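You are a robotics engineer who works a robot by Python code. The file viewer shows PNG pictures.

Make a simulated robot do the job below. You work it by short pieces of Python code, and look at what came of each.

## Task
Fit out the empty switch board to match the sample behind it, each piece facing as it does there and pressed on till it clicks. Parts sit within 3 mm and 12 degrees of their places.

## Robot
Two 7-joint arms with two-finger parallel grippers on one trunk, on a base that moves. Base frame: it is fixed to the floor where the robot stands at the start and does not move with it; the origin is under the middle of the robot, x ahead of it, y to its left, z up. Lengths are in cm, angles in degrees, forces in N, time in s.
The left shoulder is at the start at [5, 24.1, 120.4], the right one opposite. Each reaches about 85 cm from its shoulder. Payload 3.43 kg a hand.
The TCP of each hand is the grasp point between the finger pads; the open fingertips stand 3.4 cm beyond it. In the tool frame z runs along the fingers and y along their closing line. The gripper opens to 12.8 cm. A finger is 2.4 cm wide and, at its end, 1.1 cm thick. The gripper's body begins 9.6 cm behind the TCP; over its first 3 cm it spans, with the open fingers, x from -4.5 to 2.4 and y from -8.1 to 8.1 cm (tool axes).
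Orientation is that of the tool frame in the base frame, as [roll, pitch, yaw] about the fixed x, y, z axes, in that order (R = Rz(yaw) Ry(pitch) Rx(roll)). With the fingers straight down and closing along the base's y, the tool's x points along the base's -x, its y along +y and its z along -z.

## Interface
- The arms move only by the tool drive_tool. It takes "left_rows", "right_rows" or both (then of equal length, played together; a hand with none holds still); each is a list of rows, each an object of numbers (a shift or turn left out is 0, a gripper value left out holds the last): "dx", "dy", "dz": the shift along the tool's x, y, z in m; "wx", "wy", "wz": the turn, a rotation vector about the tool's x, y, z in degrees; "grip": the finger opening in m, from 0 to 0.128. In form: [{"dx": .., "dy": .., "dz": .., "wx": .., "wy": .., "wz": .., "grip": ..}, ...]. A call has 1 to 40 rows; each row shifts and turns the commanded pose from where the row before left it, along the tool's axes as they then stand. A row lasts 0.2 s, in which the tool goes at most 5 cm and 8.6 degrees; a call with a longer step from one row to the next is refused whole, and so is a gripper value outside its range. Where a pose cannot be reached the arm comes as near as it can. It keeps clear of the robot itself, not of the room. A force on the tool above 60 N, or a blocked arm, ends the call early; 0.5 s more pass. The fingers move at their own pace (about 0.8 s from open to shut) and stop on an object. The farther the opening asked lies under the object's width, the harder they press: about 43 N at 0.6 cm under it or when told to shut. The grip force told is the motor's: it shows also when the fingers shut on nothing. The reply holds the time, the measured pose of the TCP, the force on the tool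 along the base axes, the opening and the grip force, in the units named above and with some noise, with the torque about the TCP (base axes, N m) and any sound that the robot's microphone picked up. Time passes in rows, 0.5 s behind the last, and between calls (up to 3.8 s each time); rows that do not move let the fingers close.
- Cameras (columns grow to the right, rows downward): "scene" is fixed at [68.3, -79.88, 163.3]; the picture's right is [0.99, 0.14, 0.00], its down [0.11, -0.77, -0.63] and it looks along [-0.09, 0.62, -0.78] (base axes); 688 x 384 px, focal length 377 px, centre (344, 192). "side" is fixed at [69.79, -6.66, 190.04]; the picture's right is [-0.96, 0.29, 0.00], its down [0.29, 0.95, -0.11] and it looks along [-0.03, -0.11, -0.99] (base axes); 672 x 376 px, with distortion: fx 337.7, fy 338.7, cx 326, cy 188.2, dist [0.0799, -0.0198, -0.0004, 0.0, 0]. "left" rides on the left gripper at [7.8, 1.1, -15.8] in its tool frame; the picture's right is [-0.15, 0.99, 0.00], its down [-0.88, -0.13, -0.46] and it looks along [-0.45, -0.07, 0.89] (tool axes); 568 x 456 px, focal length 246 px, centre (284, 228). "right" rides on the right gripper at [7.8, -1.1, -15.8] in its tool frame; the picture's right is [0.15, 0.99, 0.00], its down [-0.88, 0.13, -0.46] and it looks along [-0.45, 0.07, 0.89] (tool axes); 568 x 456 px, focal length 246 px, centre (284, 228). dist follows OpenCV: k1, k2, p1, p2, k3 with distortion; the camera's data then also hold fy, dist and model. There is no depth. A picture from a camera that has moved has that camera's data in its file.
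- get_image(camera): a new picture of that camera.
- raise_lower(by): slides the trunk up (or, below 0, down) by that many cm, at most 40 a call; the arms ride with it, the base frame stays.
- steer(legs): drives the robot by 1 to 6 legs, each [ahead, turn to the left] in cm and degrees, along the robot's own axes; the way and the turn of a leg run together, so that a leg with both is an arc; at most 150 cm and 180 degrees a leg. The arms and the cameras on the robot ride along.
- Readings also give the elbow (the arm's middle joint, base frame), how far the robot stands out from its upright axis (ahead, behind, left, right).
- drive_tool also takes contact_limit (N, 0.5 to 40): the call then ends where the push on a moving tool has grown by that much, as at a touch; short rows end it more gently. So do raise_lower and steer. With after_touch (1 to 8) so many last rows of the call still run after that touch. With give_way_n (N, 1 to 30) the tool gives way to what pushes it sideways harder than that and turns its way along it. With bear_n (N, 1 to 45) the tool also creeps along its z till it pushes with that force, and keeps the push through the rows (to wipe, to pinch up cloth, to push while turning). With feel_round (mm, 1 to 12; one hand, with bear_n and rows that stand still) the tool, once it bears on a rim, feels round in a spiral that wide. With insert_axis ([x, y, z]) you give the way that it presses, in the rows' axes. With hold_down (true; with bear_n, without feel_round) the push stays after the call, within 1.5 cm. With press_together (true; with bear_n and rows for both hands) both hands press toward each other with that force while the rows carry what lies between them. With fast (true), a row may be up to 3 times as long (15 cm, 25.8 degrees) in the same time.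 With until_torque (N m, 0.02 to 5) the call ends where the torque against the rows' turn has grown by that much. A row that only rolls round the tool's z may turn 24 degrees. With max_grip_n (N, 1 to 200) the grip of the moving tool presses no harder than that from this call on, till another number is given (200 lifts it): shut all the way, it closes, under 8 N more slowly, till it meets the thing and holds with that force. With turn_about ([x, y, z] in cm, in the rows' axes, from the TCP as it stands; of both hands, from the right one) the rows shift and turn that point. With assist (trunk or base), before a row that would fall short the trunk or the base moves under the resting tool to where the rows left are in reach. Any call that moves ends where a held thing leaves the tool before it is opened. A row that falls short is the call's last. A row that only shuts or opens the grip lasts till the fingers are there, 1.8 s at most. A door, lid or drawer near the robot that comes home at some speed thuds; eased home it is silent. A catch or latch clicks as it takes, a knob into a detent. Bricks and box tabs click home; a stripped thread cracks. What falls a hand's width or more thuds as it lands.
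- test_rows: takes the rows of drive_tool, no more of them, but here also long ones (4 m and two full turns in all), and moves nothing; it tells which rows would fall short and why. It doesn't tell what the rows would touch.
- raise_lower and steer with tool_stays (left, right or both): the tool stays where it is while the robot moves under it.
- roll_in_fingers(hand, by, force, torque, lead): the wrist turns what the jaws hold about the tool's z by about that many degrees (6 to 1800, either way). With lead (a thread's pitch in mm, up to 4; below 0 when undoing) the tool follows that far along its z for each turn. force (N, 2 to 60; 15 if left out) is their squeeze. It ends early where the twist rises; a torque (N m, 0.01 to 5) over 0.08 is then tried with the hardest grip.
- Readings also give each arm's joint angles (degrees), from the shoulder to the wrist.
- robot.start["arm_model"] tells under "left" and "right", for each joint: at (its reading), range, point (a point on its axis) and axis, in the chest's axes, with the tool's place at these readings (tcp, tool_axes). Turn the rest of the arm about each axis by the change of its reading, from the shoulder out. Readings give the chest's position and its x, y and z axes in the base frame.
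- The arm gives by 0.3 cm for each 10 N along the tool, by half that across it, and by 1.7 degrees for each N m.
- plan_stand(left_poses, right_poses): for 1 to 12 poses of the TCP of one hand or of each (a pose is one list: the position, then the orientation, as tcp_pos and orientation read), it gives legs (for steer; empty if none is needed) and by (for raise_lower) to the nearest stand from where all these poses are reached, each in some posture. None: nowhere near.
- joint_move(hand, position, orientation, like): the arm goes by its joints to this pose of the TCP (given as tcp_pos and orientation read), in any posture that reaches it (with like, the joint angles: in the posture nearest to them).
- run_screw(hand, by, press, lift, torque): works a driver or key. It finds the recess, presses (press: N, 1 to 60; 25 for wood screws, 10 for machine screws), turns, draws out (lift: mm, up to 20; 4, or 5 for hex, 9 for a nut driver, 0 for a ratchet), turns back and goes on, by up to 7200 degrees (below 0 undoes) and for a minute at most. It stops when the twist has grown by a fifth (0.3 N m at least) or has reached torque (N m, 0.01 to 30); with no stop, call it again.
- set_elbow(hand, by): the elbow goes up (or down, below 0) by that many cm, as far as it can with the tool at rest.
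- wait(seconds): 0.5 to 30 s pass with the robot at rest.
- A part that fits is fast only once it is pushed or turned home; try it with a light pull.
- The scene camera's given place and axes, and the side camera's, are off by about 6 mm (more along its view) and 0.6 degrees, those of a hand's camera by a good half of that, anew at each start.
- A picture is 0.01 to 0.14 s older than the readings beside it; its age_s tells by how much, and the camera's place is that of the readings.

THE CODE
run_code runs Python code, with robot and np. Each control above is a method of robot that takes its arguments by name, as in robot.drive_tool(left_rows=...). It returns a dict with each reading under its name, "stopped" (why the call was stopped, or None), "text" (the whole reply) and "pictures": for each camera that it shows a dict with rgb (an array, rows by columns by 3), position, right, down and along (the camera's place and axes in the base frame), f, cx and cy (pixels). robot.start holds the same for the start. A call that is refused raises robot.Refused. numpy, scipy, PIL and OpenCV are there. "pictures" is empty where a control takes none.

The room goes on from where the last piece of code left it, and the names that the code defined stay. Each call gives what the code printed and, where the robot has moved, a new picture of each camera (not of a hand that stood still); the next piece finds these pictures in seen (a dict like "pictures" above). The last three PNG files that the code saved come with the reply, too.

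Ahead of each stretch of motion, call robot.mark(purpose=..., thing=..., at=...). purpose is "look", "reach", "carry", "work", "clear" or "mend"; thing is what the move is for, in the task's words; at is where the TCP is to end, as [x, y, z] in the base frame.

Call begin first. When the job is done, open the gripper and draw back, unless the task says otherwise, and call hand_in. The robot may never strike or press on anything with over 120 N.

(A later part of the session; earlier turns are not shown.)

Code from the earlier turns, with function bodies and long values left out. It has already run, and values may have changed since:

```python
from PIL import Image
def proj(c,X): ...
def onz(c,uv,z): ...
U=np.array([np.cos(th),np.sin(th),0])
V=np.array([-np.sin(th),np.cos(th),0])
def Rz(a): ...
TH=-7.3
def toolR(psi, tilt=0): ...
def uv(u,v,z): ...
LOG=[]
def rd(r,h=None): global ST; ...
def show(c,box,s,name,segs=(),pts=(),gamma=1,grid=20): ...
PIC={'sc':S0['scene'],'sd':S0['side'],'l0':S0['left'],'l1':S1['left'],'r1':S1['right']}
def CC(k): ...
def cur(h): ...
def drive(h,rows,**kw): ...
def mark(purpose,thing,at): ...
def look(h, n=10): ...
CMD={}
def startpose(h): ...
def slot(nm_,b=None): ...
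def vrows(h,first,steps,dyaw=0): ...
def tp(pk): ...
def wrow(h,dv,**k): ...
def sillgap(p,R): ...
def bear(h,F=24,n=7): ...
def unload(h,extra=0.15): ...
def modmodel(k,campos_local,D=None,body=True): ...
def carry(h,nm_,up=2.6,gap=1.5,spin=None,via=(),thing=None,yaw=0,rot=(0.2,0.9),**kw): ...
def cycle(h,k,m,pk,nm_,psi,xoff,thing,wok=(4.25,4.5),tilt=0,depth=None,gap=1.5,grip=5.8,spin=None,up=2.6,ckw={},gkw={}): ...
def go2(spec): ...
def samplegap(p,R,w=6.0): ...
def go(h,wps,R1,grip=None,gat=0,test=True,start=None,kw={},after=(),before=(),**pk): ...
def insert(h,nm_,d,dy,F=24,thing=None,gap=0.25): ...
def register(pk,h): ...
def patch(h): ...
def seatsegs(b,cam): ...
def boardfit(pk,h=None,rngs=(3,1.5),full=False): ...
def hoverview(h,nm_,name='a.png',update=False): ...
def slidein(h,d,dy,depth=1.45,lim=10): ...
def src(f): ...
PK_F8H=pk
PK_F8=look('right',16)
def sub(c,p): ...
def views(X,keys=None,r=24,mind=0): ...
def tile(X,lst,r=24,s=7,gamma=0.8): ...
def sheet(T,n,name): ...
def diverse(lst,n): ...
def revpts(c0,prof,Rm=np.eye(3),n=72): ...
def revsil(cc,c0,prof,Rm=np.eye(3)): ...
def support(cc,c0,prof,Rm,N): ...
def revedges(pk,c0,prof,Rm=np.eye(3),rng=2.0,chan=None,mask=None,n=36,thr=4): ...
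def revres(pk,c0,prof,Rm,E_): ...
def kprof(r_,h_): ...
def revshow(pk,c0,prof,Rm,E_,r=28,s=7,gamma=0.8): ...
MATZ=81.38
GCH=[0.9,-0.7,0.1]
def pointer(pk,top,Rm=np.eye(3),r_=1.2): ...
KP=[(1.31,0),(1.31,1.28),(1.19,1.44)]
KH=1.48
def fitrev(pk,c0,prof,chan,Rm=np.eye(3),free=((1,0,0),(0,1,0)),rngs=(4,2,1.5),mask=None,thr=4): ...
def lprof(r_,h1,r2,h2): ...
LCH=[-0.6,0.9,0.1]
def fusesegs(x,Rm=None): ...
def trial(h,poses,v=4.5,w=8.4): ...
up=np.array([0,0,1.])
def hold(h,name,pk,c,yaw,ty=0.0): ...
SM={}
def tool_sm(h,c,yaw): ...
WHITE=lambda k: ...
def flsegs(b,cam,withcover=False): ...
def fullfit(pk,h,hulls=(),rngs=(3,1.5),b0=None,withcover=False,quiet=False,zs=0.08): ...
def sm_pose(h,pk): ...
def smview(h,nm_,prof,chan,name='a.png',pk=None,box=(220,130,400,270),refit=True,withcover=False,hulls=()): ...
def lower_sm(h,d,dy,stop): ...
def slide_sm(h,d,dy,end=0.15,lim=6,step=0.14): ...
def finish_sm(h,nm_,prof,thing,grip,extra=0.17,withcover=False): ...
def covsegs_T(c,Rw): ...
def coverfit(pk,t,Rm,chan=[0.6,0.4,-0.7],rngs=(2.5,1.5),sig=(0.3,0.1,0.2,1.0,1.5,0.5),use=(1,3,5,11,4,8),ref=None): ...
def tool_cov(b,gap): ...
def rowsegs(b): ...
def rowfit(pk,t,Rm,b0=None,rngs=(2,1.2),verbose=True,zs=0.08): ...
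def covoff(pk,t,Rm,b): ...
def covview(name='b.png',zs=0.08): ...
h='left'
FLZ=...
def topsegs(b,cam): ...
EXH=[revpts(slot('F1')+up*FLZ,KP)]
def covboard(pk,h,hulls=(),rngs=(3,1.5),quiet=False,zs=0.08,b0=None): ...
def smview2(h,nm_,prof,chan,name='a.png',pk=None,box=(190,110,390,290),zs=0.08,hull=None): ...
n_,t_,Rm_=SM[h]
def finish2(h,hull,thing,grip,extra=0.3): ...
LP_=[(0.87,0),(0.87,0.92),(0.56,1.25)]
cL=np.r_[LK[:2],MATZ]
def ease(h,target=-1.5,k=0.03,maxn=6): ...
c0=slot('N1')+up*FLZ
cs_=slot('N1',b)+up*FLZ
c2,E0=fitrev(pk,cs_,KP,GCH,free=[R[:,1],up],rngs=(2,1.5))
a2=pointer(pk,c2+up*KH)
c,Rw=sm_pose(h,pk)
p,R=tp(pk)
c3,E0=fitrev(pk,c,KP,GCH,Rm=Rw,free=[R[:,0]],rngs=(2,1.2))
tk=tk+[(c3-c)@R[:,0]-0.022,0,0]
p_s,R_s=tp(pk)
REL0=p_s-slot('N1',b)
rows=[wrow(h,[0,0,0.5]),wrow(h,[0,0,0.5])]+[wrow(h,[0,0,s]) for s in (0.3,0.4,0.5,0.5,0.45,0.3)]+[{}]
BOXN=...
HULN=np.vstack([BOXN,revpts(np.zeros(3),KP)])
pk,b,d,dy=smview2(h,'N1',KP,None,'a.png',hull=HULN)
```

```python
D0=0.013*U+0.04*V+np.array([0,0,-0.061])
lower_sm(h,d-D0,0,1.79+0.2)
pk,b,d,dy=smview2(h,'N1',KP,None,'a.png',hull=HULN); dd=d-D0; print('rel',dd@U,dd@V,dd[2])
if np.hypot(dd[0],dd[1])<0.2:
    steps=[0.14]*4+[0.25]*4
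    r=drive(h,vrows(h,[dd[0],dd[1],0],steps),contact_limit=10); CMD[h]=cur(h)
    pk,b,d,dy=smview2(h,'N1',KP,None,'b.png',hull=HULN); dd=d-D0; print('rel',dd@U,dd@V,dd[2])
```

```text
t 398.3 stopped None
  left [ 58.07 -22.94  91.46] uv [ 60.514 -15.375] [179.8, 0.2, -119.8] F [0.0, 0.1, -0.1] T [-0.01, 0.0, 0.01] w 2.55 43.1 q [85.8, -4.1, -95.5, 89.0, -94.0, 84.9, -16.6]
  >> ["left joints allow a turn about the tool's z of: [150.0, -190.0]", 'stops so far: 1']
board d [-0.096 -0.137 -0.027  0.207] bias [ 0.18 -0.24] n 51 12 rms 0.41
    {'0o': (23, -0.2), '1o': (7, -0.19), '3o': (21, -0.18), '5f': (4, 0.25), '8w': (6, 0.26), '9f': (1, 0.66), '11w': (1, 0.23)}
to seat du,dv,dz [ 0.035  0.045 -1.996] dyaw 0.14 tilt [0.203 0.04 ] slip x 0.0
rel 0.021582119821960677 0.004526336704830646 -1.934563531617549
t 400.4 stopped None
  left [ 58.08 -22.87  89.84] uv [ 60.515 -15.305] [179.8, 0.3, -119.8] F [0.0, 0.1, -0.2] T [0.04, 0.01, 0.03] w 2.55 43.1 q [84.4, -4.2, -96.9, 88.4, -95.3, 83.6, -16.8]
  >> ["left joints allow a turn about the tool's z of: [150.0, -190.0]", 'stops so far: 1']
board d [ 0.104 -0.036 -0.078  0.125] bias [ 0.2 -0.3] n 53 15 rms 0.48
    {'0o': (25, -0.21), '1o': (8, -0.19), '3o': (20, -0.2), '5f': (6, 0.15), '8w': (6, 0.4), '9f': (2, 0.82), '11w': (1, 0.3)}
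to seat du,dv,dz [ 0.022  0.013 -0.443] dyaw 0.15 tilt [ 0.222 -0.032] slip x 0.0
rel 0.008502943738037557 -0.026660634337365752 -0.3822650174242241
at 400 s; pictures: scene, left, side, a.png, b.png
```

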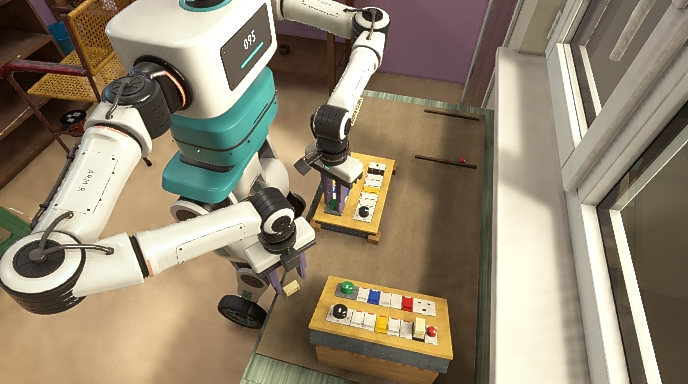

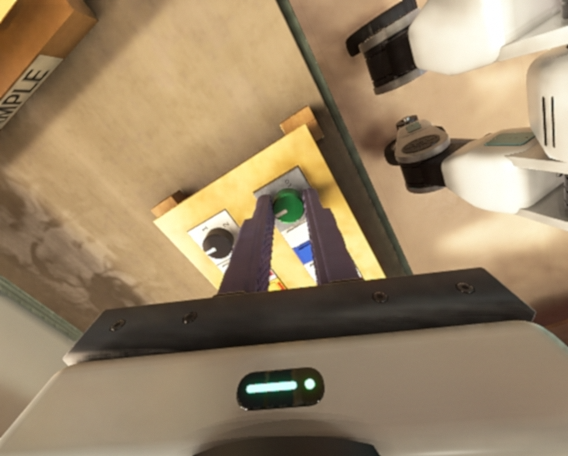

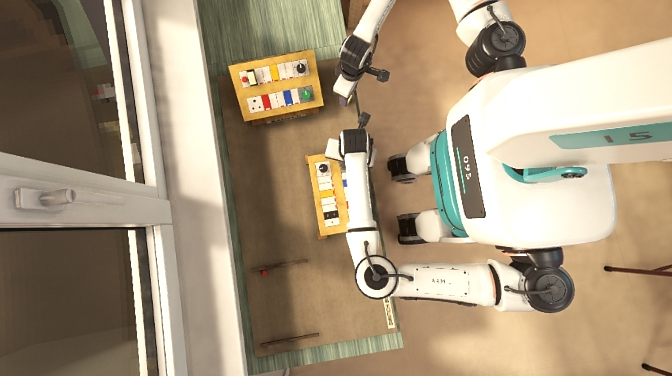

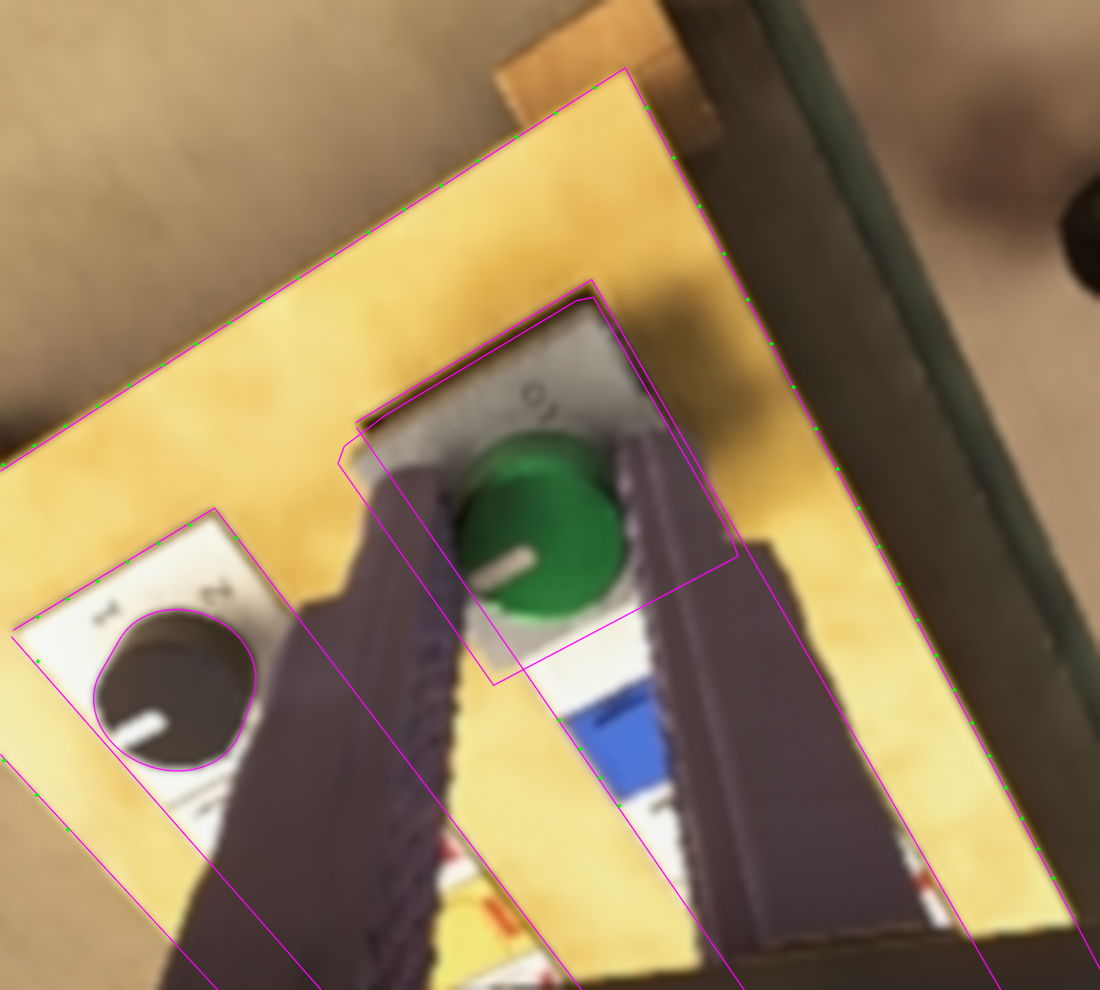

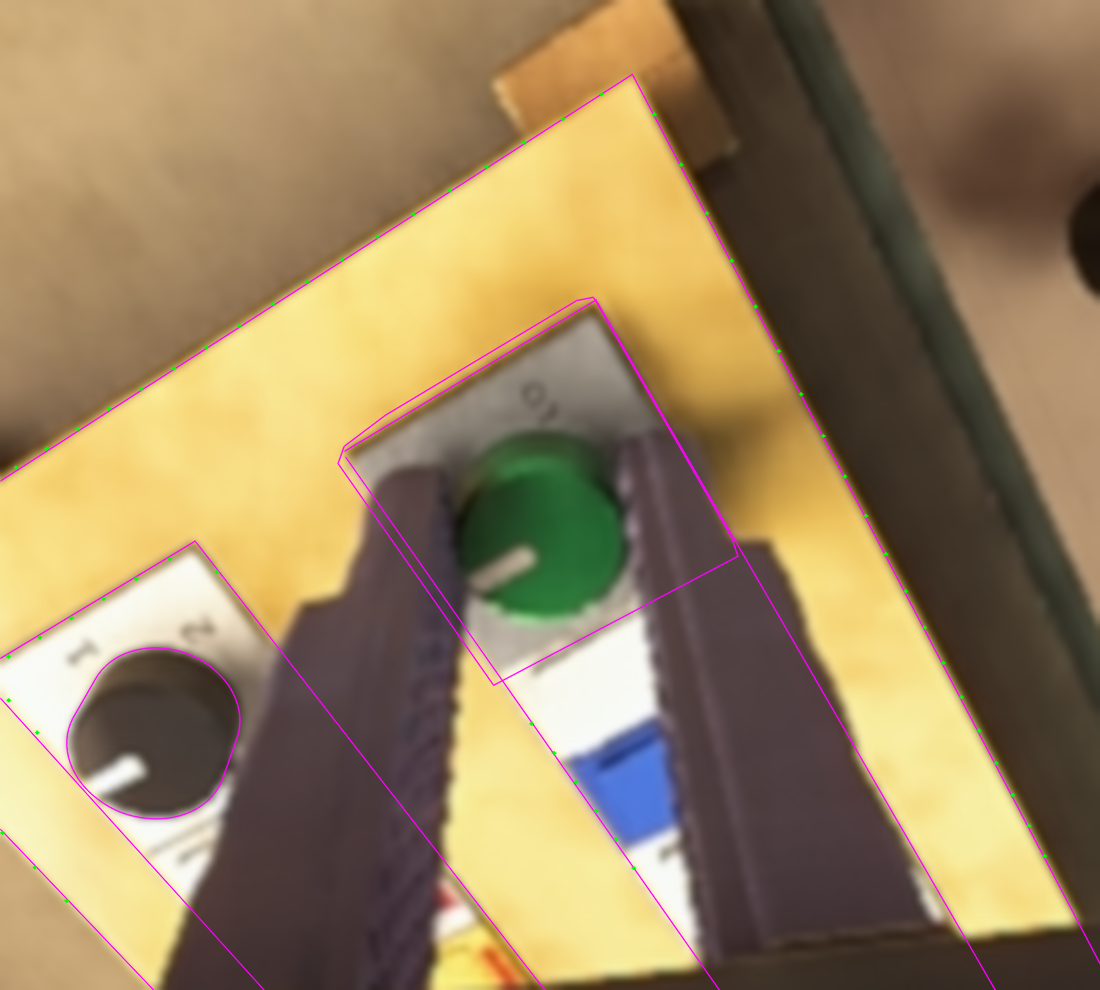

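```python
for l_ in LOG:
    t_=l_.get('t')
    if t_ is None or t_<60: continue
    for hh in ('left','right'):
        p_=np.array(l_[hh+'_tcp_pos']); u_,v_=p_@U,p_@V
        if 58<u_<71 and -19<v_<5 and p_[2]<90.7 and l_[hh+'_grip_force']>20:
            hs=[x for x in l_['text'].split('\n') if x.startswith('heard')]
            print(t_,hh[0],'uv',round(u_,1),round(v_,1),'z',p_[2],'F',l_[hh+'_contact_force'],'STOP' if l_['stopped'] else '',hs if hs else '')
```

```text
60.3 l uv 59.8 -5.0 z 89.94 F [0.7, 0.3, 0.5]  
78.9 l uv 59.9 -5.1 z 88.37 F [-4.4, 3.3, 8.3]  
80.3 l uv 59.9 -5.1 z 88.35 F [-3.8, 5.6, 27.0]  
82.3 l uv 60.0 -5.1 z 88.81 F [-0.3, 0.1, -0.2]  
83.9 l uv 60.0 -5.3 z 88.27 F [-1.2, 4.4, 22.5]  ['heard: snap']
84.8 l uv 60.0 -5.3 z 88.28 F [-0.2, 0.2, 0.9]  
85.7 l uv 60.0 -5.3 z 88.32 F [-3.2, 0.5, -0.2]  
87.4 l uv 60.2 -5.1 z 88.7 F [-0.9, 1.9, -0.4]  
102.4 l uv 60.6 -7.6 z 90.37 F [0.6, -1.0, -1.5]  
104.5 l uv 60.7 -7.9 z 89.05 F [-0.5, 0.2, 6.9]  
106.1 l uv 60.6 -7.7 z 88.42 F [-1.2, 3.9, 21.8]  ['heard: snap']
107.0 l uv 60.6 -7.7 z 88.42 F [0.7, 0.2, -0.4]  
111.4 l uv 68.2 -3.2 z 88.67 F [0.1, -0.6, 0.4]  
113.0 l uv 68.2 -3.3 z 88.48 F [-2.3, 4.1, 24.0]  ['heard: snap']
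113.9 l uv 68.2 -3.2 z 88.49 F [0.7, -0.2, 2.7]  
117.0 l uv 68.1 -0.2 z 88.75 F [-2.0, 0.4, 0.0]  
118.6 l uv 68.2 -0.3 z 88.53 F [-6.4, 5.1, 24.1]  ['heard: snap']
119.5 l uv 68.2 -0.3 z 88.53 F [-3.1, 0.0, -0.6]  
128.9 l uv 60.6 -10.0 z 90.46 F [0.6, -0.2, 1.0]  
131.6 l uv 60.6 -9.9 z 89.05 F [0.6, 0.5, 0.6] STOP 
133.2 l uv 60.6 -9.9 z 88.45 F [0.8, 1.8, 22.6]  ['heard: snap']
134.1 l uv 60.6 -9.9 z 88.46 F [0.8, -2.1, 0.1]  
148.2 l uv 60.6 -12.0 z 90.52 F [0.1, 0.6, -0.7]  
150.2 l uv 60.6 -12.0 z 89.1 F [0.0, 0.6, 5.9]  
151.8 l uv 60.6 -12.2 z 88.49 F [0.3, 4.2, 24.3]  ['heard: snap']
152.7 l uv 60.6 -12.2 z 88.5 F [-0.1, 0.2, -3.3]  
166.8 l uv 60.5 -15.1 z 90.46 F [-0.1, -0.2, -0.3]  
169.1 l uv 60.5 -15.1 z 88.67 F [-0.1, -1.1, 0.0]  
170.7 l uv 60.5 -15.3 z 88.47 F [-3.6, 3.3, 23.5]  ['heard: snap']
171.6 l uv 60.5 -15.3 z 88.47 F [-0.7, -1.5, -2.4]  
189.2 l uv 68.7 -9.5 z 90.5 F [0.5, 0.0, -0.2]  
191.1 l uv 68.7 -9.5 z 89.98 F [-1.4, 0.9, -0.9] STOP 
194.6 l uv 68.7 -9.6 z 88.57 F [-1.6, -0.4, 0.8] STOP ['heard: snap']
195.5 l uv 68.7 -9.6 z 88.57 F [-3.0, -1.1, -1.6]  
208.5 l uv 60.6 0.6 z 90.57 F [-0.1, 0.0, 0.3]  
210.7 l uv 60.4 0.6 z 88.78 F [-0.1, 0.6, -0.8]  
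212.3 l uv 60.5 0.5 z 88.48 F [0.3, 4.0, 21.0]  ['heard: snap']
213.2 l uv 60.4 0.5 z 88.49 F [0.7, -0.7, -2.7]  
225.7 r uv 68.1 -5.5 z 90.6 F [-0.6, -0.4, 0.5]  
227.5 r uv 68.2 -5.4 z 90.23 F [-0.3, -0.8, 0.0] STOP 
238.4 r uv 68.2 -5.3 z 88.69 F [-3.3, 0.4, 2.8] STOP ['heard: snap']
239.3 r uv 68.2 -5.3 z 88.7 F [-2.1, 0.6, -5.7]  
254.1 r uv 68.1 -8.2 z 90.11 F [-0.5, -0.5, 1.3] STOP 
255.6 r uv 68.2 -8.3 z 89.21 F [-1.8, -1.1, 4.6]  
257.2 r uv 68.2 -8.4 z 88.43 F [-5.0, -4.7, 24.4]  ['heard: snap']
258.1 r uv 68.2 -8.3 z 88.44 F [0.7, 0.3, 2.1]  
268.7 r uv 67.7 -15.2 z 90.67 F [-0.3, 0.1, -1.0]  
270.9 r uv 67.6 -15.1 z 88.96 F [0.0, -0.8, 0.6]  
272.5 r uv 67.7 -15.2 z 88.66 F [-5.1, -3.0, 23.8]  ['heard: snap']
273.4 r uv 67.7 -15.2 z 88.66 F [0.4, -0.8, -1.8]  
285.0 r uv 68.3 -10.9 z 90.47 F [0.0, -0.4, -0.4]  
286.9 r uv 68.1 -11.0 z 90.17 F [0.1, 1.6, -0.2] STOP 
288.5 r uv 68.2 -11.1 z 89.14 F [-0.6, 2.8, 7.8]  
290.2 r uv 68.1 -10.9 z 88.56 F [-4.0, 0.2, 22.9]  ['heard: snap']
291.1 r uv 68.1 -10.9 z 88.57 F [-0.8, 2.1, -0.8]  
303.0 r uv 60.6 -3.8 z 90.64 F [-0.6, 0.4, -1.3]  
305.1 r uv 60.7 -3.7 z 90.21 F [-0.1, -0.6, 1.2] STOP 
306.5 r uv 60.5 -3.8 z 89.21 F [0.3, -2.0, 3.9]  
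308.1 r uv 60.7 -3.8 z 88.57 F [-2.6, -5.0, 24.7]  ['heard: snap']
309.0 r uv 60.7 -3.8 z 88.59 F [-1.1, 0.1, -2.6]  
322.4 r uv 68.1 2.0 z 90.61 F [-0.9, -0.8, 0.5]  
324.5 r uv 68.2 2.1 z 89.09 F [0.1, -0.3, 6.8]  
326.0 r uv 68.1 2.0 z 88.49 F [-3.2, -3.2, 23.0]  ['heard: snap']
326.9 r uv 68.1 2.0 z 88.49 F [-0.5, 0.1, 3.4]  
339.2 l uv 68.1 -15.3 z 90.53 F [0.3, -0.2, 0.4]  
341.3 l uv 68.2 -15.3 z 89.67 F [0.5, 0.0, 0.6]  
342.9 l uv 68.2 -15.2 z 89.46 F [-1.3, 3.0, 19.0]  ['heard: snap']
343.8 l uv 68.2 -15.2 z 89.47 F [0.3, 0.3, 2.0]  
354.2 l uv 64.3 -5.0 z 90.38 F [0.1, 0.8, -1.3]  
354.9 l uv 64.3 -5.1 z 89.52 F [0.5, -0.2, -1.5]  
356.3 l uv 64.4 -5.2 z 89.08 F [-0.6, 0.7, 2.6]  
357.0 l uv 64.4 -5.2 z 89.07 F [-1.0, 0.3, 2.8]  
360.3 l uv 64.5 -7.4 z 89.16 F [-0.1, 0.1, -0.2]  
362.2 l uv 64.5 -7.5 z 88.74 F [-0.9, 4.6, 23.2]  ['heard: snap']
376.1 l uv 60.5 -15.3 z 90.47 F [0.3, -0.1, -0.1]  
378.2 l uv 60.7 -15.3 z 89.67 F [-1.2, 1.5, 0.1]  
379.7 l uv 60.6 -15.3 z 89.41 F [-2.5, 5.3, 20.8]  ['heard: snap']
380.6 l uv 60.7 -15.4 z 89.69 F [-2.2, 1.7, -1.1]  ['heard: pop']
382.3 l uv 60.5 -15.3 z 90.52 F [0.5, 0.2, -0.6]  
384.1 l uv 60.6 -15.4 z 89.61 F [-0.7, -0.9, -0.4]  
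385.9 l uv 60.6 -15.3 z 89.45 F [-1.9, 4.0, 25.8]  ['heard: snap']
387.0 l uv 60.6 -15.3 z 89.45 F [-1.3, 0.6, 8.5]  
388.1 l uv 60.6 -15.3 z 89.45 F [-3.2, 0.0, 1.6]  
389.0 l uv 60.6 -15.3 z 89.45 F [-2.4, -0.7, -0.4]  
389.9 l uv 60.6 -15.3 z 89.46 F [-2.8, -1.6, -1.2]  
392.2 l uv 60.6 -15.2 z 90.39 F [-0.4, -0.5, 0.3]  
394.0 l uv 60.6 -15.2 z 89.64 F [-0.2, 0.3, 2.3]  
395.7 l uv 60.7 -15.3 z 89.52 F [-1.3, 2.7, 22.1]  
400.4 l uv 60.5 -15.3 z 89.84 F [0.0, 0.1, -0.2]
at 400 s; pictures: none, as the robot has not moved
```

```python
r=bear(h,26,n=10); print('HEARD',[l for l in r['text'].split('\n') if 'heard' in l]); pk,b,d,dy=smview2(h,'N1',KP,GCH); dd=d-D0; print('rel',dd@U,dd@V,dd[2])
```

```text
t 402.6 stopped None
  left [ 58.08 -22.91  89.51] uv [ 60.52  -15.344] [-179.8, 0.3, -119.9] F [-0.2, 4.0, 23.7] T [0.18, -0.04, 0.02] w 2.55 44.0 q [84.0, -4.5, -97.4, 88.0, -95.9, 83.2, -16.8]
  >> ["left joints allow a turn about the tool's z of: [150.0, -190.0]", 'stops so far: 1']
HEARD []
rev fit [ 58.261 -22.859  85.814] bias -0.11 n 30 rms 0.98
board d [ 0.13   0.007 -0.008  0.134] bias [ 0.23 -0.25] n 53 22 rms 0.46
    {'0o': (25, -0.25), '1o': (8, -0.26), '3o': (20, -0.23), '4w': (6, 0.14), '5f': (6, 0.15), '7w': (1, 0.22), '8w': (6, 0.43), '9f': (2, 0.79), '11w': (1, 0.2)}
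to seat du,dv,dz [ 0.034  0.058 -0.057] dyaw 0.15 tilt [-0.102 -0.04 ] slip x 0.017
rel 0.02054731491115107 0.01788180202469313 0.0037941611705250566
at 403 s; pictures: scene, left, side, a.png
```

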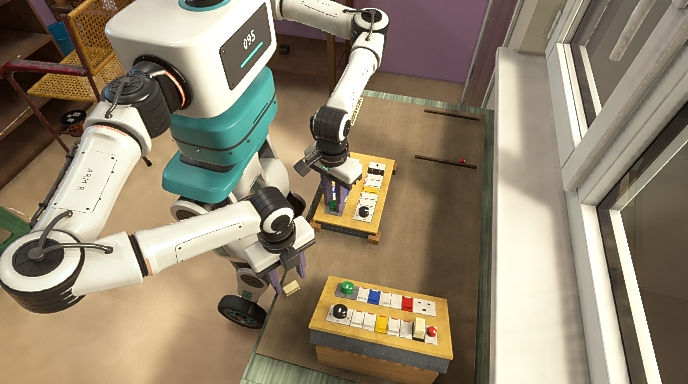

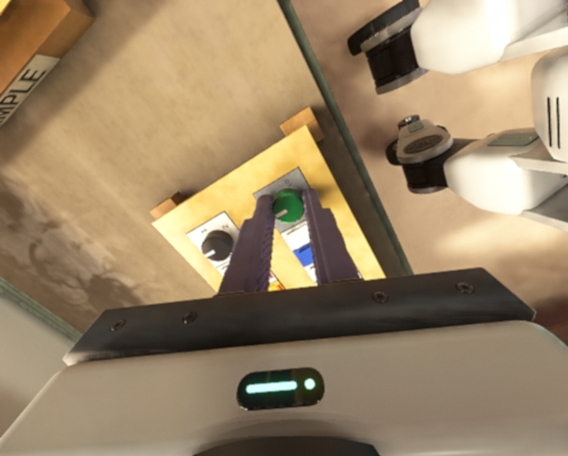

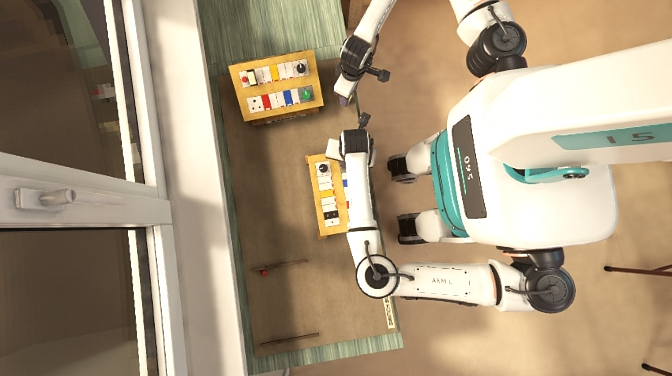

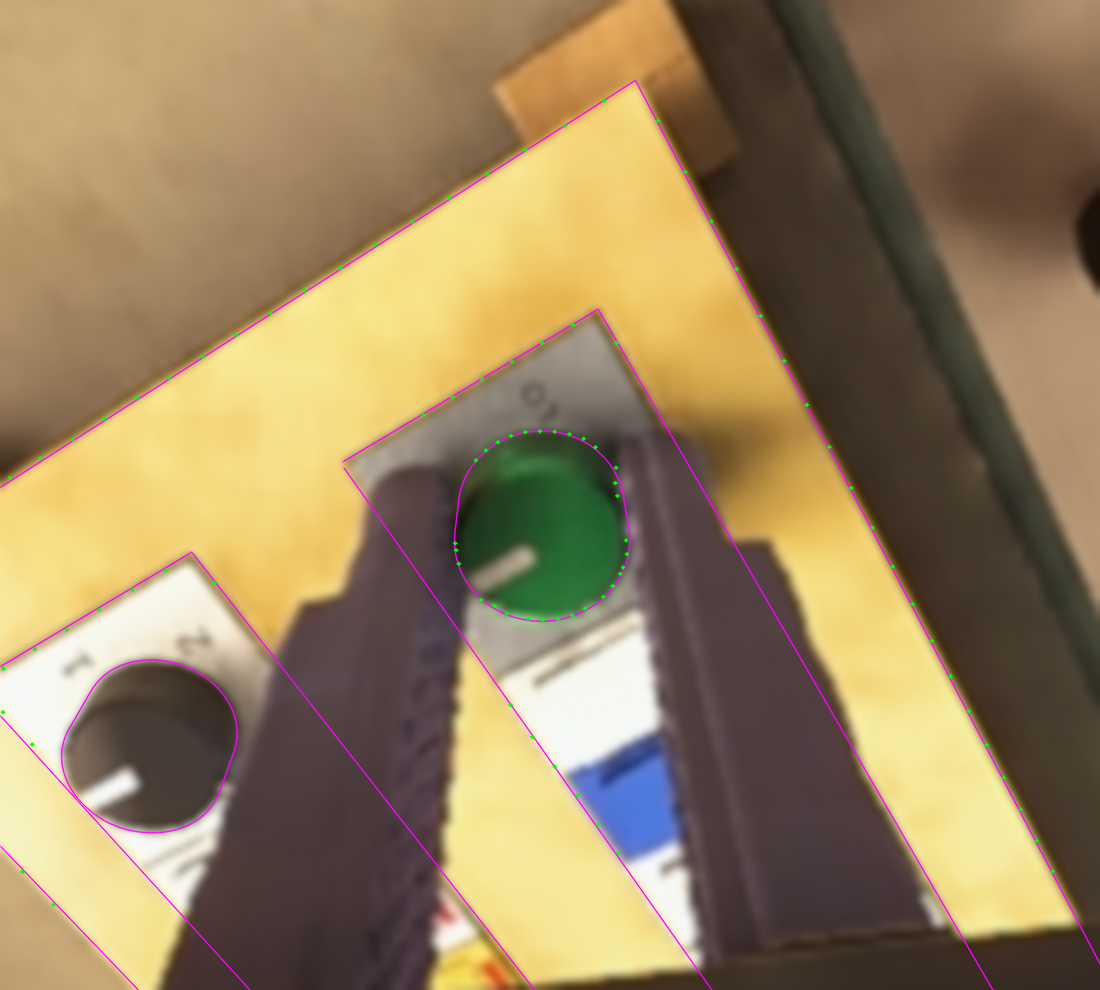

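```python
rows=[wrow(h,[0,0,0.45]),wrow(h,[0,0,0.45]),{}]; r=drive(h,rows); CMD[h]=cur(h)
if 0<ST['left_contact_force'][2]<9:
    r=drive(h,[{'grip':0.0295}]); CMD[h]=cur(h)
    mark('mend','grey regulator',cur(h)[0]-up*0.5)
    r=bear(h,24,n=10); print('HEARD',[l for l in r['text'].split('\n') if 'heard' in l])
    pk=look(h,14); b,E_=covboard(pk,h,[revpts(slot('N1')+up*FLZ,KP)]); p,R=tp(pk); print('tip above board',(p+3.4*R[:,2])[2]-b[2])
    show(PIC[pk],(220,130,360,270),7,'b.png',grid=20)
```

```text
t 403.4 stopped None
  left [ 58.08 -22.91  89.52] uv [ 60.52  -15.344] [-179.9, 0.2, -119.9] F [-0.1, 0.5, 2.8] T [0.03, -0.1, 0.04] w 2.55 42.6 q [84.1, -4.4, -97.3, 88.3, -95.8, 83.2, -16.6]
  >> ["left joints allow a turn about the tool's z of: [150.0, -190.0]", 'stops so far: 1']
t 404.1 stopped None
  left [ 58.28 -22.89  89.24] uv [ 60.716 -15.299] [-179.9, 0.2, -119.9] F [-0.6, 0.1, -0.5] T [-0.01, 0.01, 0.01] w 2.93 0.1 q [83.9, -4.4, -97.5, 88.3, -95.9, 83.0, -16.6]
  >> ["left joints allow a turn about the tool's z of: [150.0, -190.0]", 'stops so far: 1']
t 406.3 stopped None
  left [ 58.1  -22.83  89.01] uv [ 60.53  -15.262] [-179.9, 0.1, -119.9] F [0.2, 5.0, 24.9] T [0.16, 0.14, 0.0] w 2.93 0.0 q [83.5, -4.5, -97.9, 87.9, -96.3, 82.6, -16.9]
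  >> ["left joints allow a turn about the tool's z of: [150.0, -190.0]", 'heard: snap', 'stops so far: 1']
HEARD ['heard: snap']
board d [ 0.085 -0.022  0.082  0.255] bias [ 0.29 -0.25] n 48 23 rms 0.5
    {'0o': (26, -0.29), '1o': (7, -0.33), '3o': (15, -0.3), '4w': (5, 0.16), '5f': (7, 0.18), '7w': (1, 0.11), '8w': (7, 0.38), '9f': (2, 0.67), '11w': (1, 0.33)}
tip above board 0.80990635913615
at 406 s; pictures: scene, left, side, b.png
```

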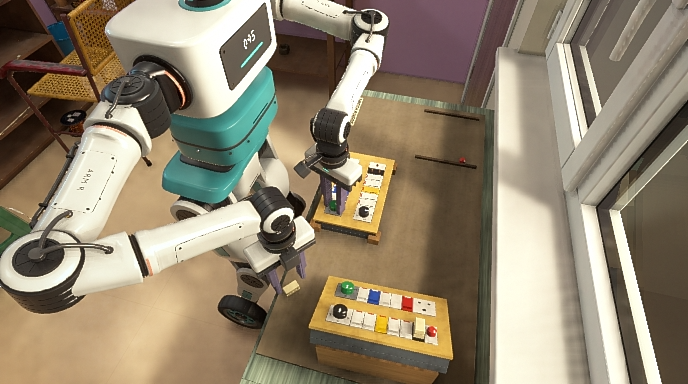

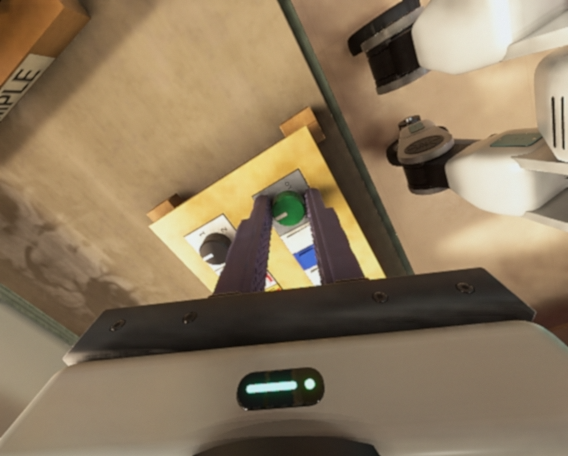

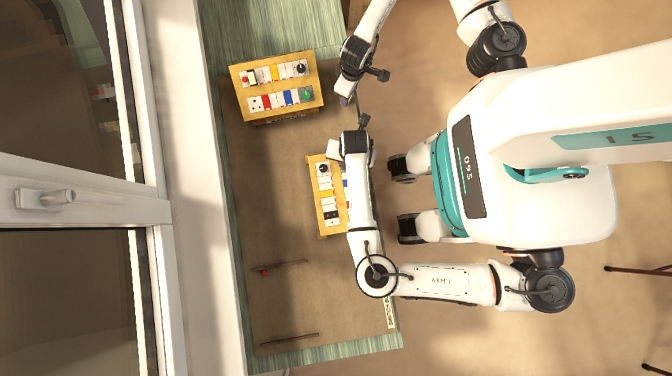

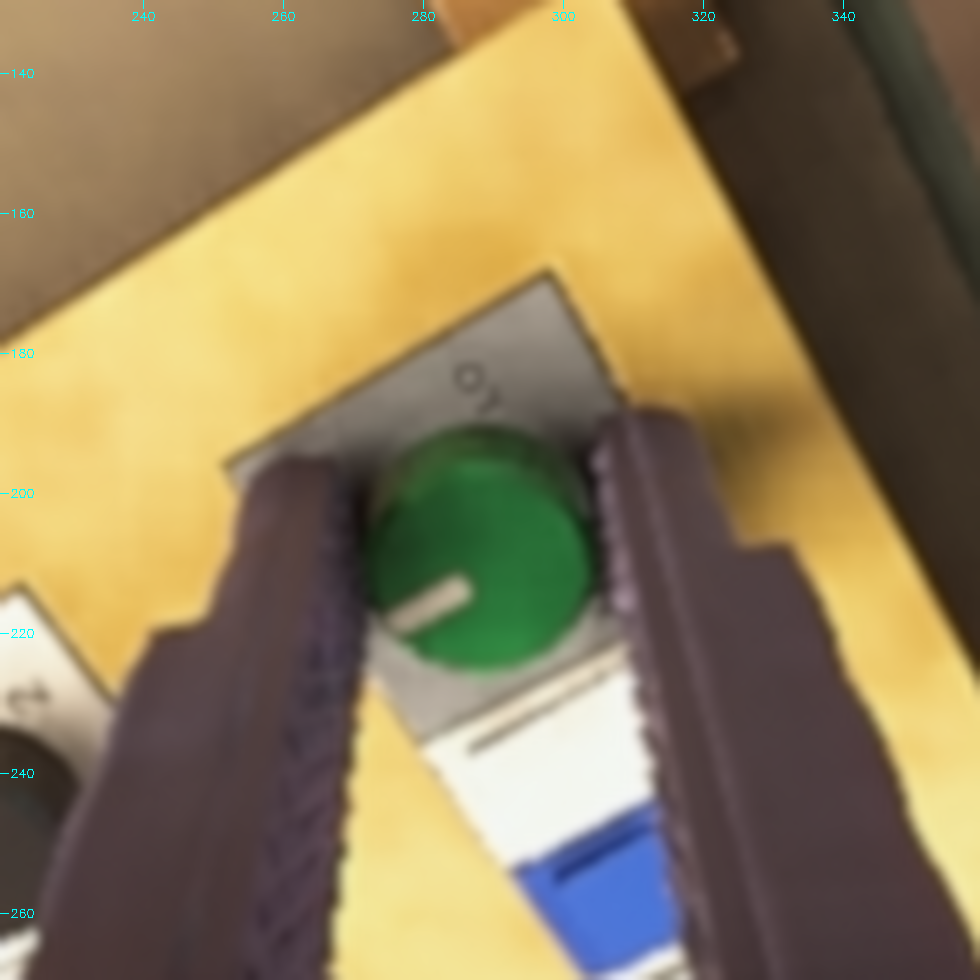

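```python
EXH.append(revpts(slot('N1')+up*FLZ,KP))
# rod's line from earlier pictures
def rodsegs(x):  # v at u=90, slope, width, top z
    f=lambda u_,dv,z_:uv(u_,x[0]+x[1]*(u_-90)+dv,z_)
    return np.array([[f(80,0,x[3]),f(95,0,x[3])],[f(80,-x[2],x[3]),f(95,-x[2],x[3])]])
for k_,pts_ in ((PK_F8H,[(408.5,82.0),(568,109.5),(406.5,91.5),(568,119.0)]),(PK_F8,[(430.5,82.5),(568,107.5),(427.5,94.0),(568,119.5)])):
    X=onz(CC(k_),np.array(pts_),82.18); print(k_,np.c_[X@U,X@V].round(2).tolist())
YAWL=-5.0   # closing line turned so the sweep leads away from the rod
eL=Rz(TH+YAWL)@np.array([1.,0,0]); nL=Rz(TH+YAWL)@np.array([0,1.,0])
DL=3.9; OPEN_L=2*(DL+0.87+0.38); RL=toolR(TH+YAWL-90)
tgL=cL-DL*eL+0.62*nL+up*(0.17+3.4); print(tgL@U,tgL@V,tgL,OPEN_L,'sill gap',sillgap(tgL,RL),sillgap(tgL+up*2,RL))
for sy in (-1,1):
    Fp=np.array([[x,sy*(OPEN_L/2+y),3.4] for x in(-1.2,1.2) for y in(0,1.15)])@RL.T+tgL; print(np.c_[Fp@U,Fp@V].round(2).tolist())
trial('left',[(cur('left')[0]+up*4,cur('left')[1]),(tgL+up*6,RL),(tgL,RL)])
```

```text
r125 [[77.81, 12.44], [93.38, 12.46], [77.91, 11.71], [93.92, 11.72]]
r130 [[77.83, 12.41], [89.36, 12.43], [77.92, 11.64], [89.95, 11.63]]
87.87852652230204 14.584987019664009 [89.019  3.301 84.95 ] 10.299999999999999 sill gap 0.31009558079036026 0.31009558079036026
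[[93.11, 15.33], [94.26, 15.23], [92.9, 12.94], [94.05, 12.84]]
[[82.85, 16.23], [81.71, 16.33], [82.64, 13.84], [81.5, 13.94]]
[2, 4, 6] every row is in reach
at 406 s; pictures: scene, side
```

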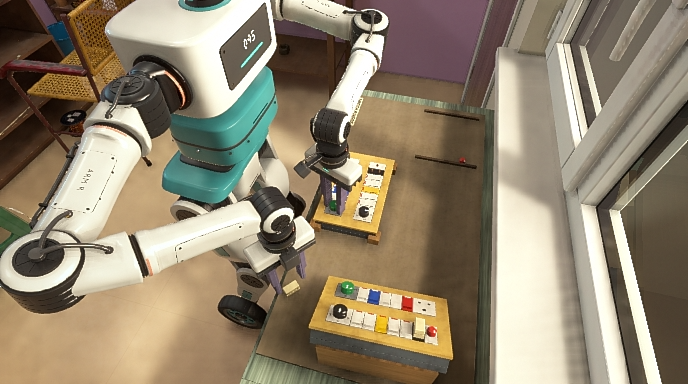

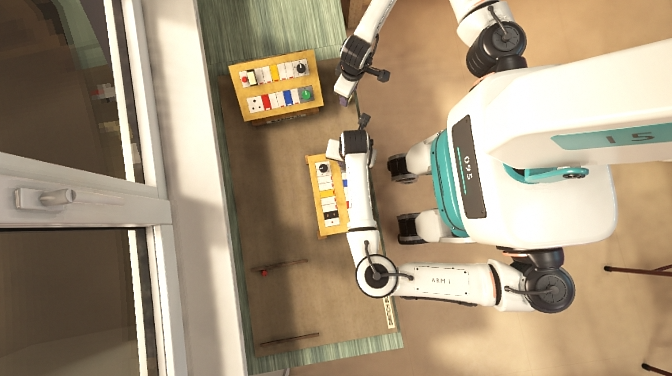

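```python
h='left'; YAWL=-2.0; eL=Rz(TH+YAWL)@np.array([1.,0,0]); nL=Rz(TH+YAWL)@np.array([0,1.,0]); DL=4.0; OPEN_L=2*(DL+0.87+0.4); RL=toolR(TH+YAWL-90)
tgL=cL-DL*eL+0.38*nL+up*(0.17+3.4); print(sillgap(tgL,RL))
mark('clear','green knob',cur(h)[0]+up*3)
r=drive(h,[wrow(h,[0,0,0.6]),wrow(h,[0,0,0.55],grip=0.038)]); CMD[h]=cur(h)
p0,_=startpose(h); tg=tgL+up*2.6; d=tg-p0; d[2]=0
mark('reach','red lens',tgL)
r=go(h,[p0+up*2.6,np.r_[(p0+0.14*d)[:2],93.0],np.r_[(p0+0.55*d)[:2],92.6],np.r_[(p0+0.93*d)[:2],89.8],tg],RL,grip=OPEN_L,gat=5,rot=(0.15,0.8),after=[{}])
pk=look(h,16); register(pk,h); cc=CC(pk); PK_LH=pk
cL2,E_=fitrev(pk,cL,LP_,LCH,thr=2); print('lens uv',cL2@U,cL2@V)
p,R=tp(pk); S=revsil(cc,cL2,LP_); segs=list(zip(S,np.roll(S,1,0)))
for v_,z_ in ((11.68,82.18),(12.45,82.18)): segs.append(tuple(proj(cc,np.array([uv(78,v_,z_),uv(95,v_,z_)]))))
show(PIC[pk],(190,140,380,250),7,'a.png',segs,E_[:,:2],gamma=0.7,grid=0)
show(PIC[pk],(0,0,568,456),2,'b.png',[tuple(proj(cc,np.array([uv(96.65,8,z_),uv(96.65,30,z_)]))) for z_ in (94.5,97.8)],gamma=0.8,grid=0)
```

```text
0.6725387809572254
t 407.3 stopped None
  left [ 58.19 -22.91  89.08] uv [ 60.629 -15.33 ] [-180.0, 0.1, -119.9] F [0.4, 0.7, 0.3] T [0.03, 0.02, -0.01] w 3.76 0.0 q [83.7, -4.3, -97.7, 88.3, -96.2, 82.7, -16.7]
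  >> ["left joints allow a turn about the tool's z of: [150.0, -190.0]", 'stops so far: 1']
t 411.6 stopped None
  left [88.71  2.82 87.37] uv [87.633 14.069] [-179.8, -0.1, -99.4] F [-0.1, 0.5, 0.1] T [0.0, -0.01, 0.01] w 10.5 0.1 q [82.0, 20.2, -93.6, 48.0, -91.3, 80.1, -61.4]
  >> ["left joints allow a turn about the tool's z of: [110.0, -230.0]", 'stops so far: 1']
  err [-0.073 -0.067  0.015] [-0.111 -0.025 -0.036] vsCMD [-0.072 -0.063  0.017] [-0.111 -0.025 -0.036] read-cam [-0.028  0.002 -0.195]
register [ 0.021  0.025 -0.019 -0.008 -0.063 -0.025] n 0
rev fit [92.651  1.775 81.38 ] bias -0.74 n 36 rms 0.93
lens uv 91.6745852316971 13.5331111363466
at 412 s; pictures: scene, left, side, a.png, b.png
```

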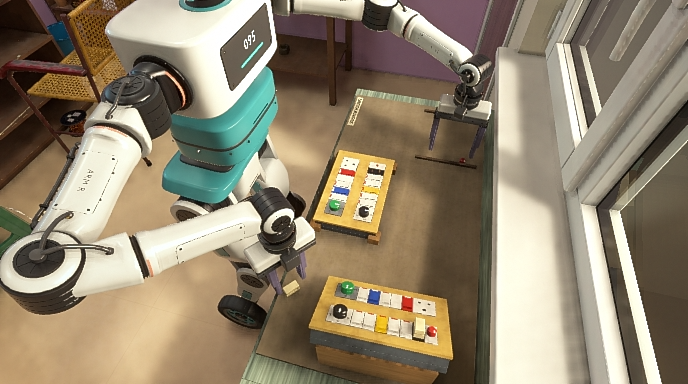

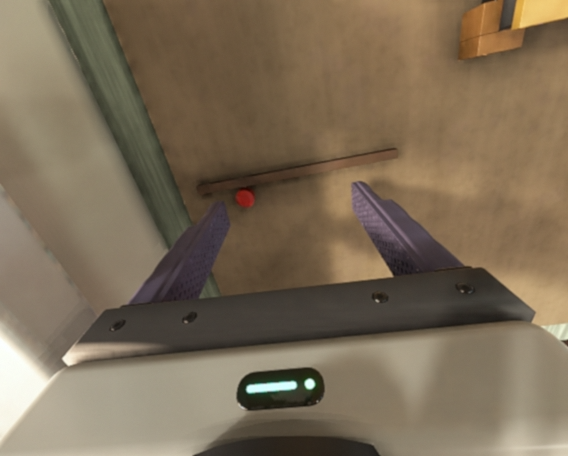

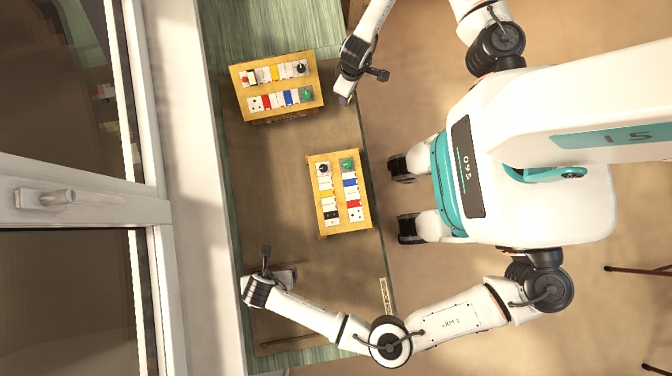

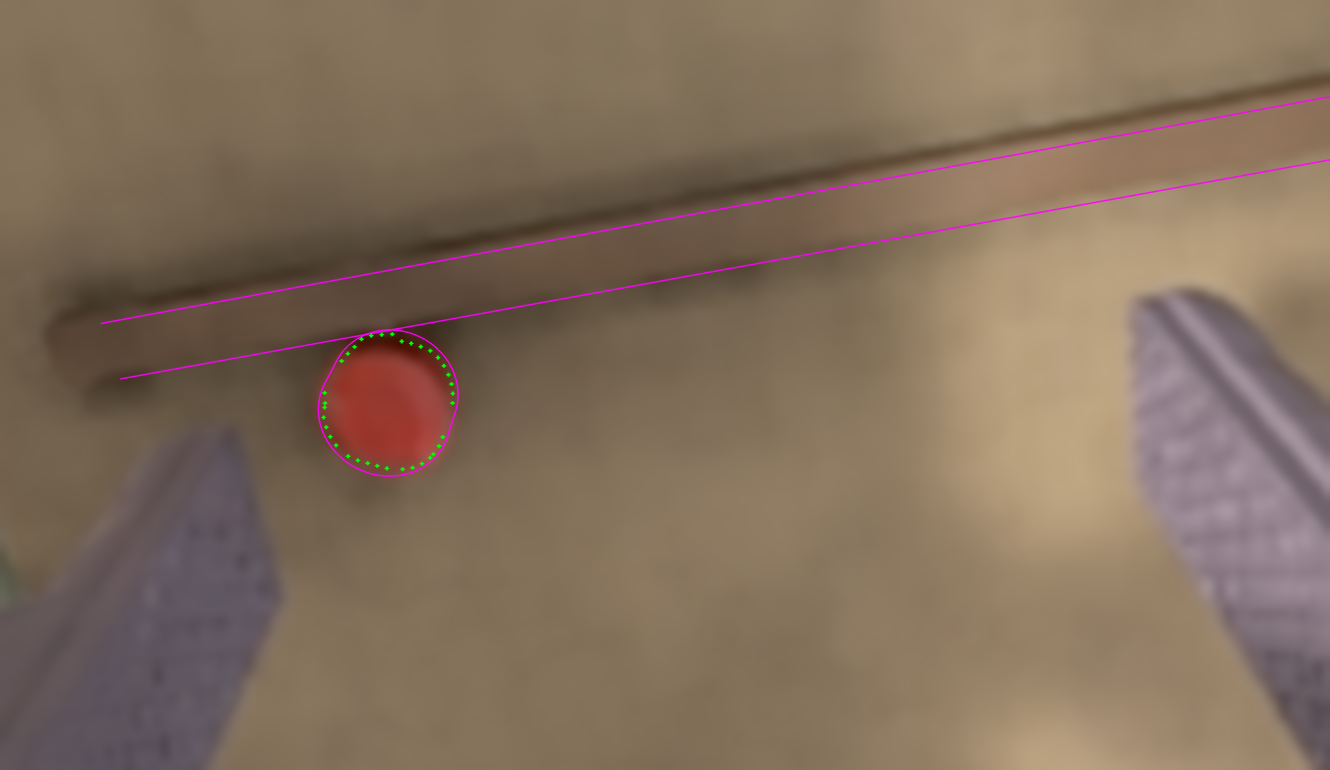

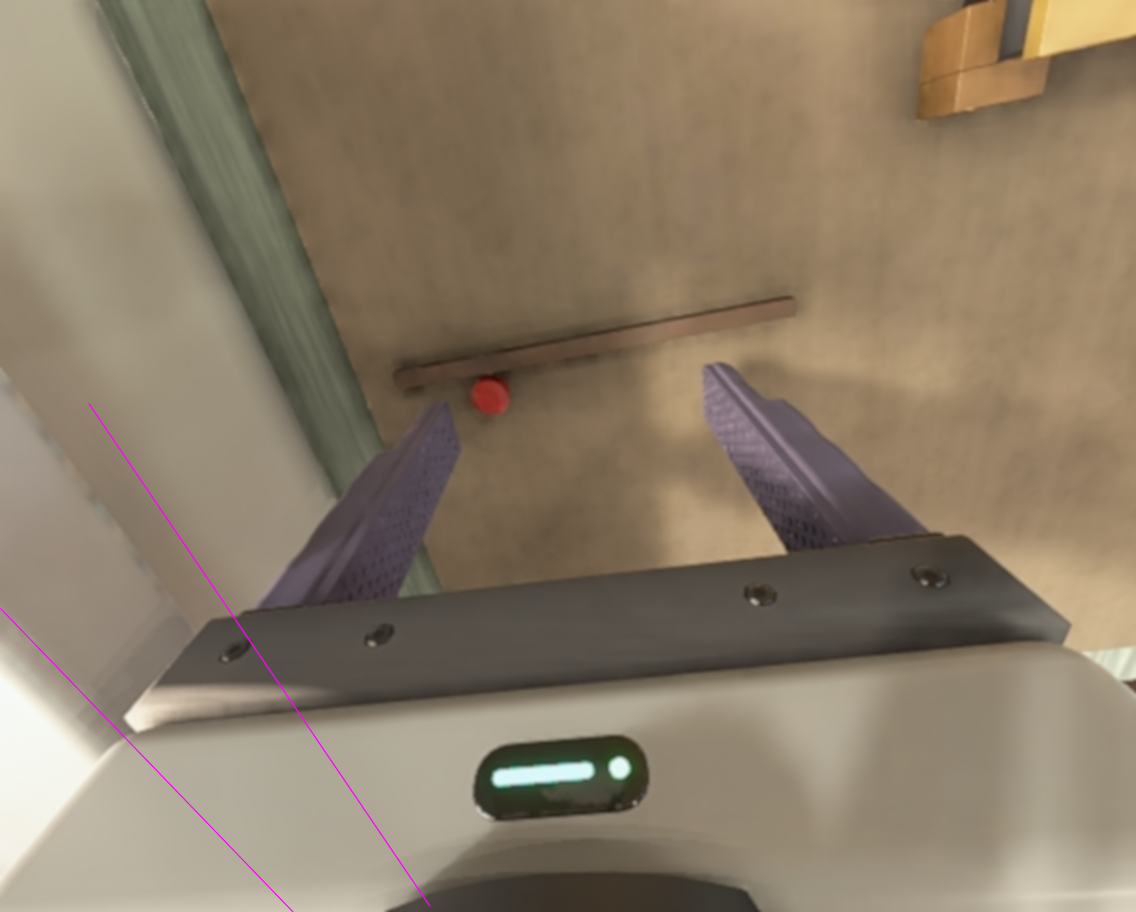

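```python
tg=cL2-DL*eL+0.40*nL+up*(0.2+3.4); p,R0=tp(PK_LH)
r=go(h,[tg],RL,v=0.7,start=(p,startpose(h)[1]),kw=dict(contact_limit=5))
pk=look(h,12); register(pk,h); p,R=tp(pk); print('tip above mat',(p+3.4*R[:,2])[2]-MATZ,'off',(p-tg)@U,(p-tg)@V)
if not r['stopped']:
    r=drive(h,[{'grip':0.0},{},{},{}],max_grip_n=7)
    pk=look(h,16); register(pk,h); PK_LG=pk
show(PIC[pk],(240,150,340,250),10,'a.png',gamma=0.7,grid=10)
```

```text
t 413.1 stopped None
  left [88.86  2.85 84.79] uv [87.778 14.118] [-179.8, -0.1, -99.3] F [0.0, 1.3, -0.5] T [-0.02, -0.01, 0.02] w 10.5 0.1 q [79.5, 18.7, -94.0, 45.0, -91.9, 77.6, -62.7]
  >> ["left joints allow a turn about the tool's z of: [110.0, -230.0]", 'stops so far: 1']
  err [ 0.06  -0.033  0.059] [-0.13  -0.111 -0.013] vsCMD [0. 0. 0.] [-0. -0. -0.] read-cam [ 0.032  0.067 -0.249]
register [ 0.045  0.051 -0.039 -0.    -0.028  0.005] n 0
tip above mat 0.2185258962219052 off 0.1015611462984995 0.03111518341244269
t 419.2 stopped None
  left [88.86  2.84 84.78] uv [87.779 14.108] [-179.8, -0.1, -99.3] F [-1.4, 0.0, -0.1] T [-0.02, 0.03, -0.01] w 1.72 0.0 q [79.5, 18.7, -94.0, 45.0, -91.9, 77.6, -62.7]
  >> ["left joints allow a turn about the tool's z of: [110.0, -230.0]", 'stops so far: 1']
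register [ 0.047  0.05  -0.039 -0.003 -0.024  0.007] n 0
at 420 s; pictures: scene, left, side, a.png
```

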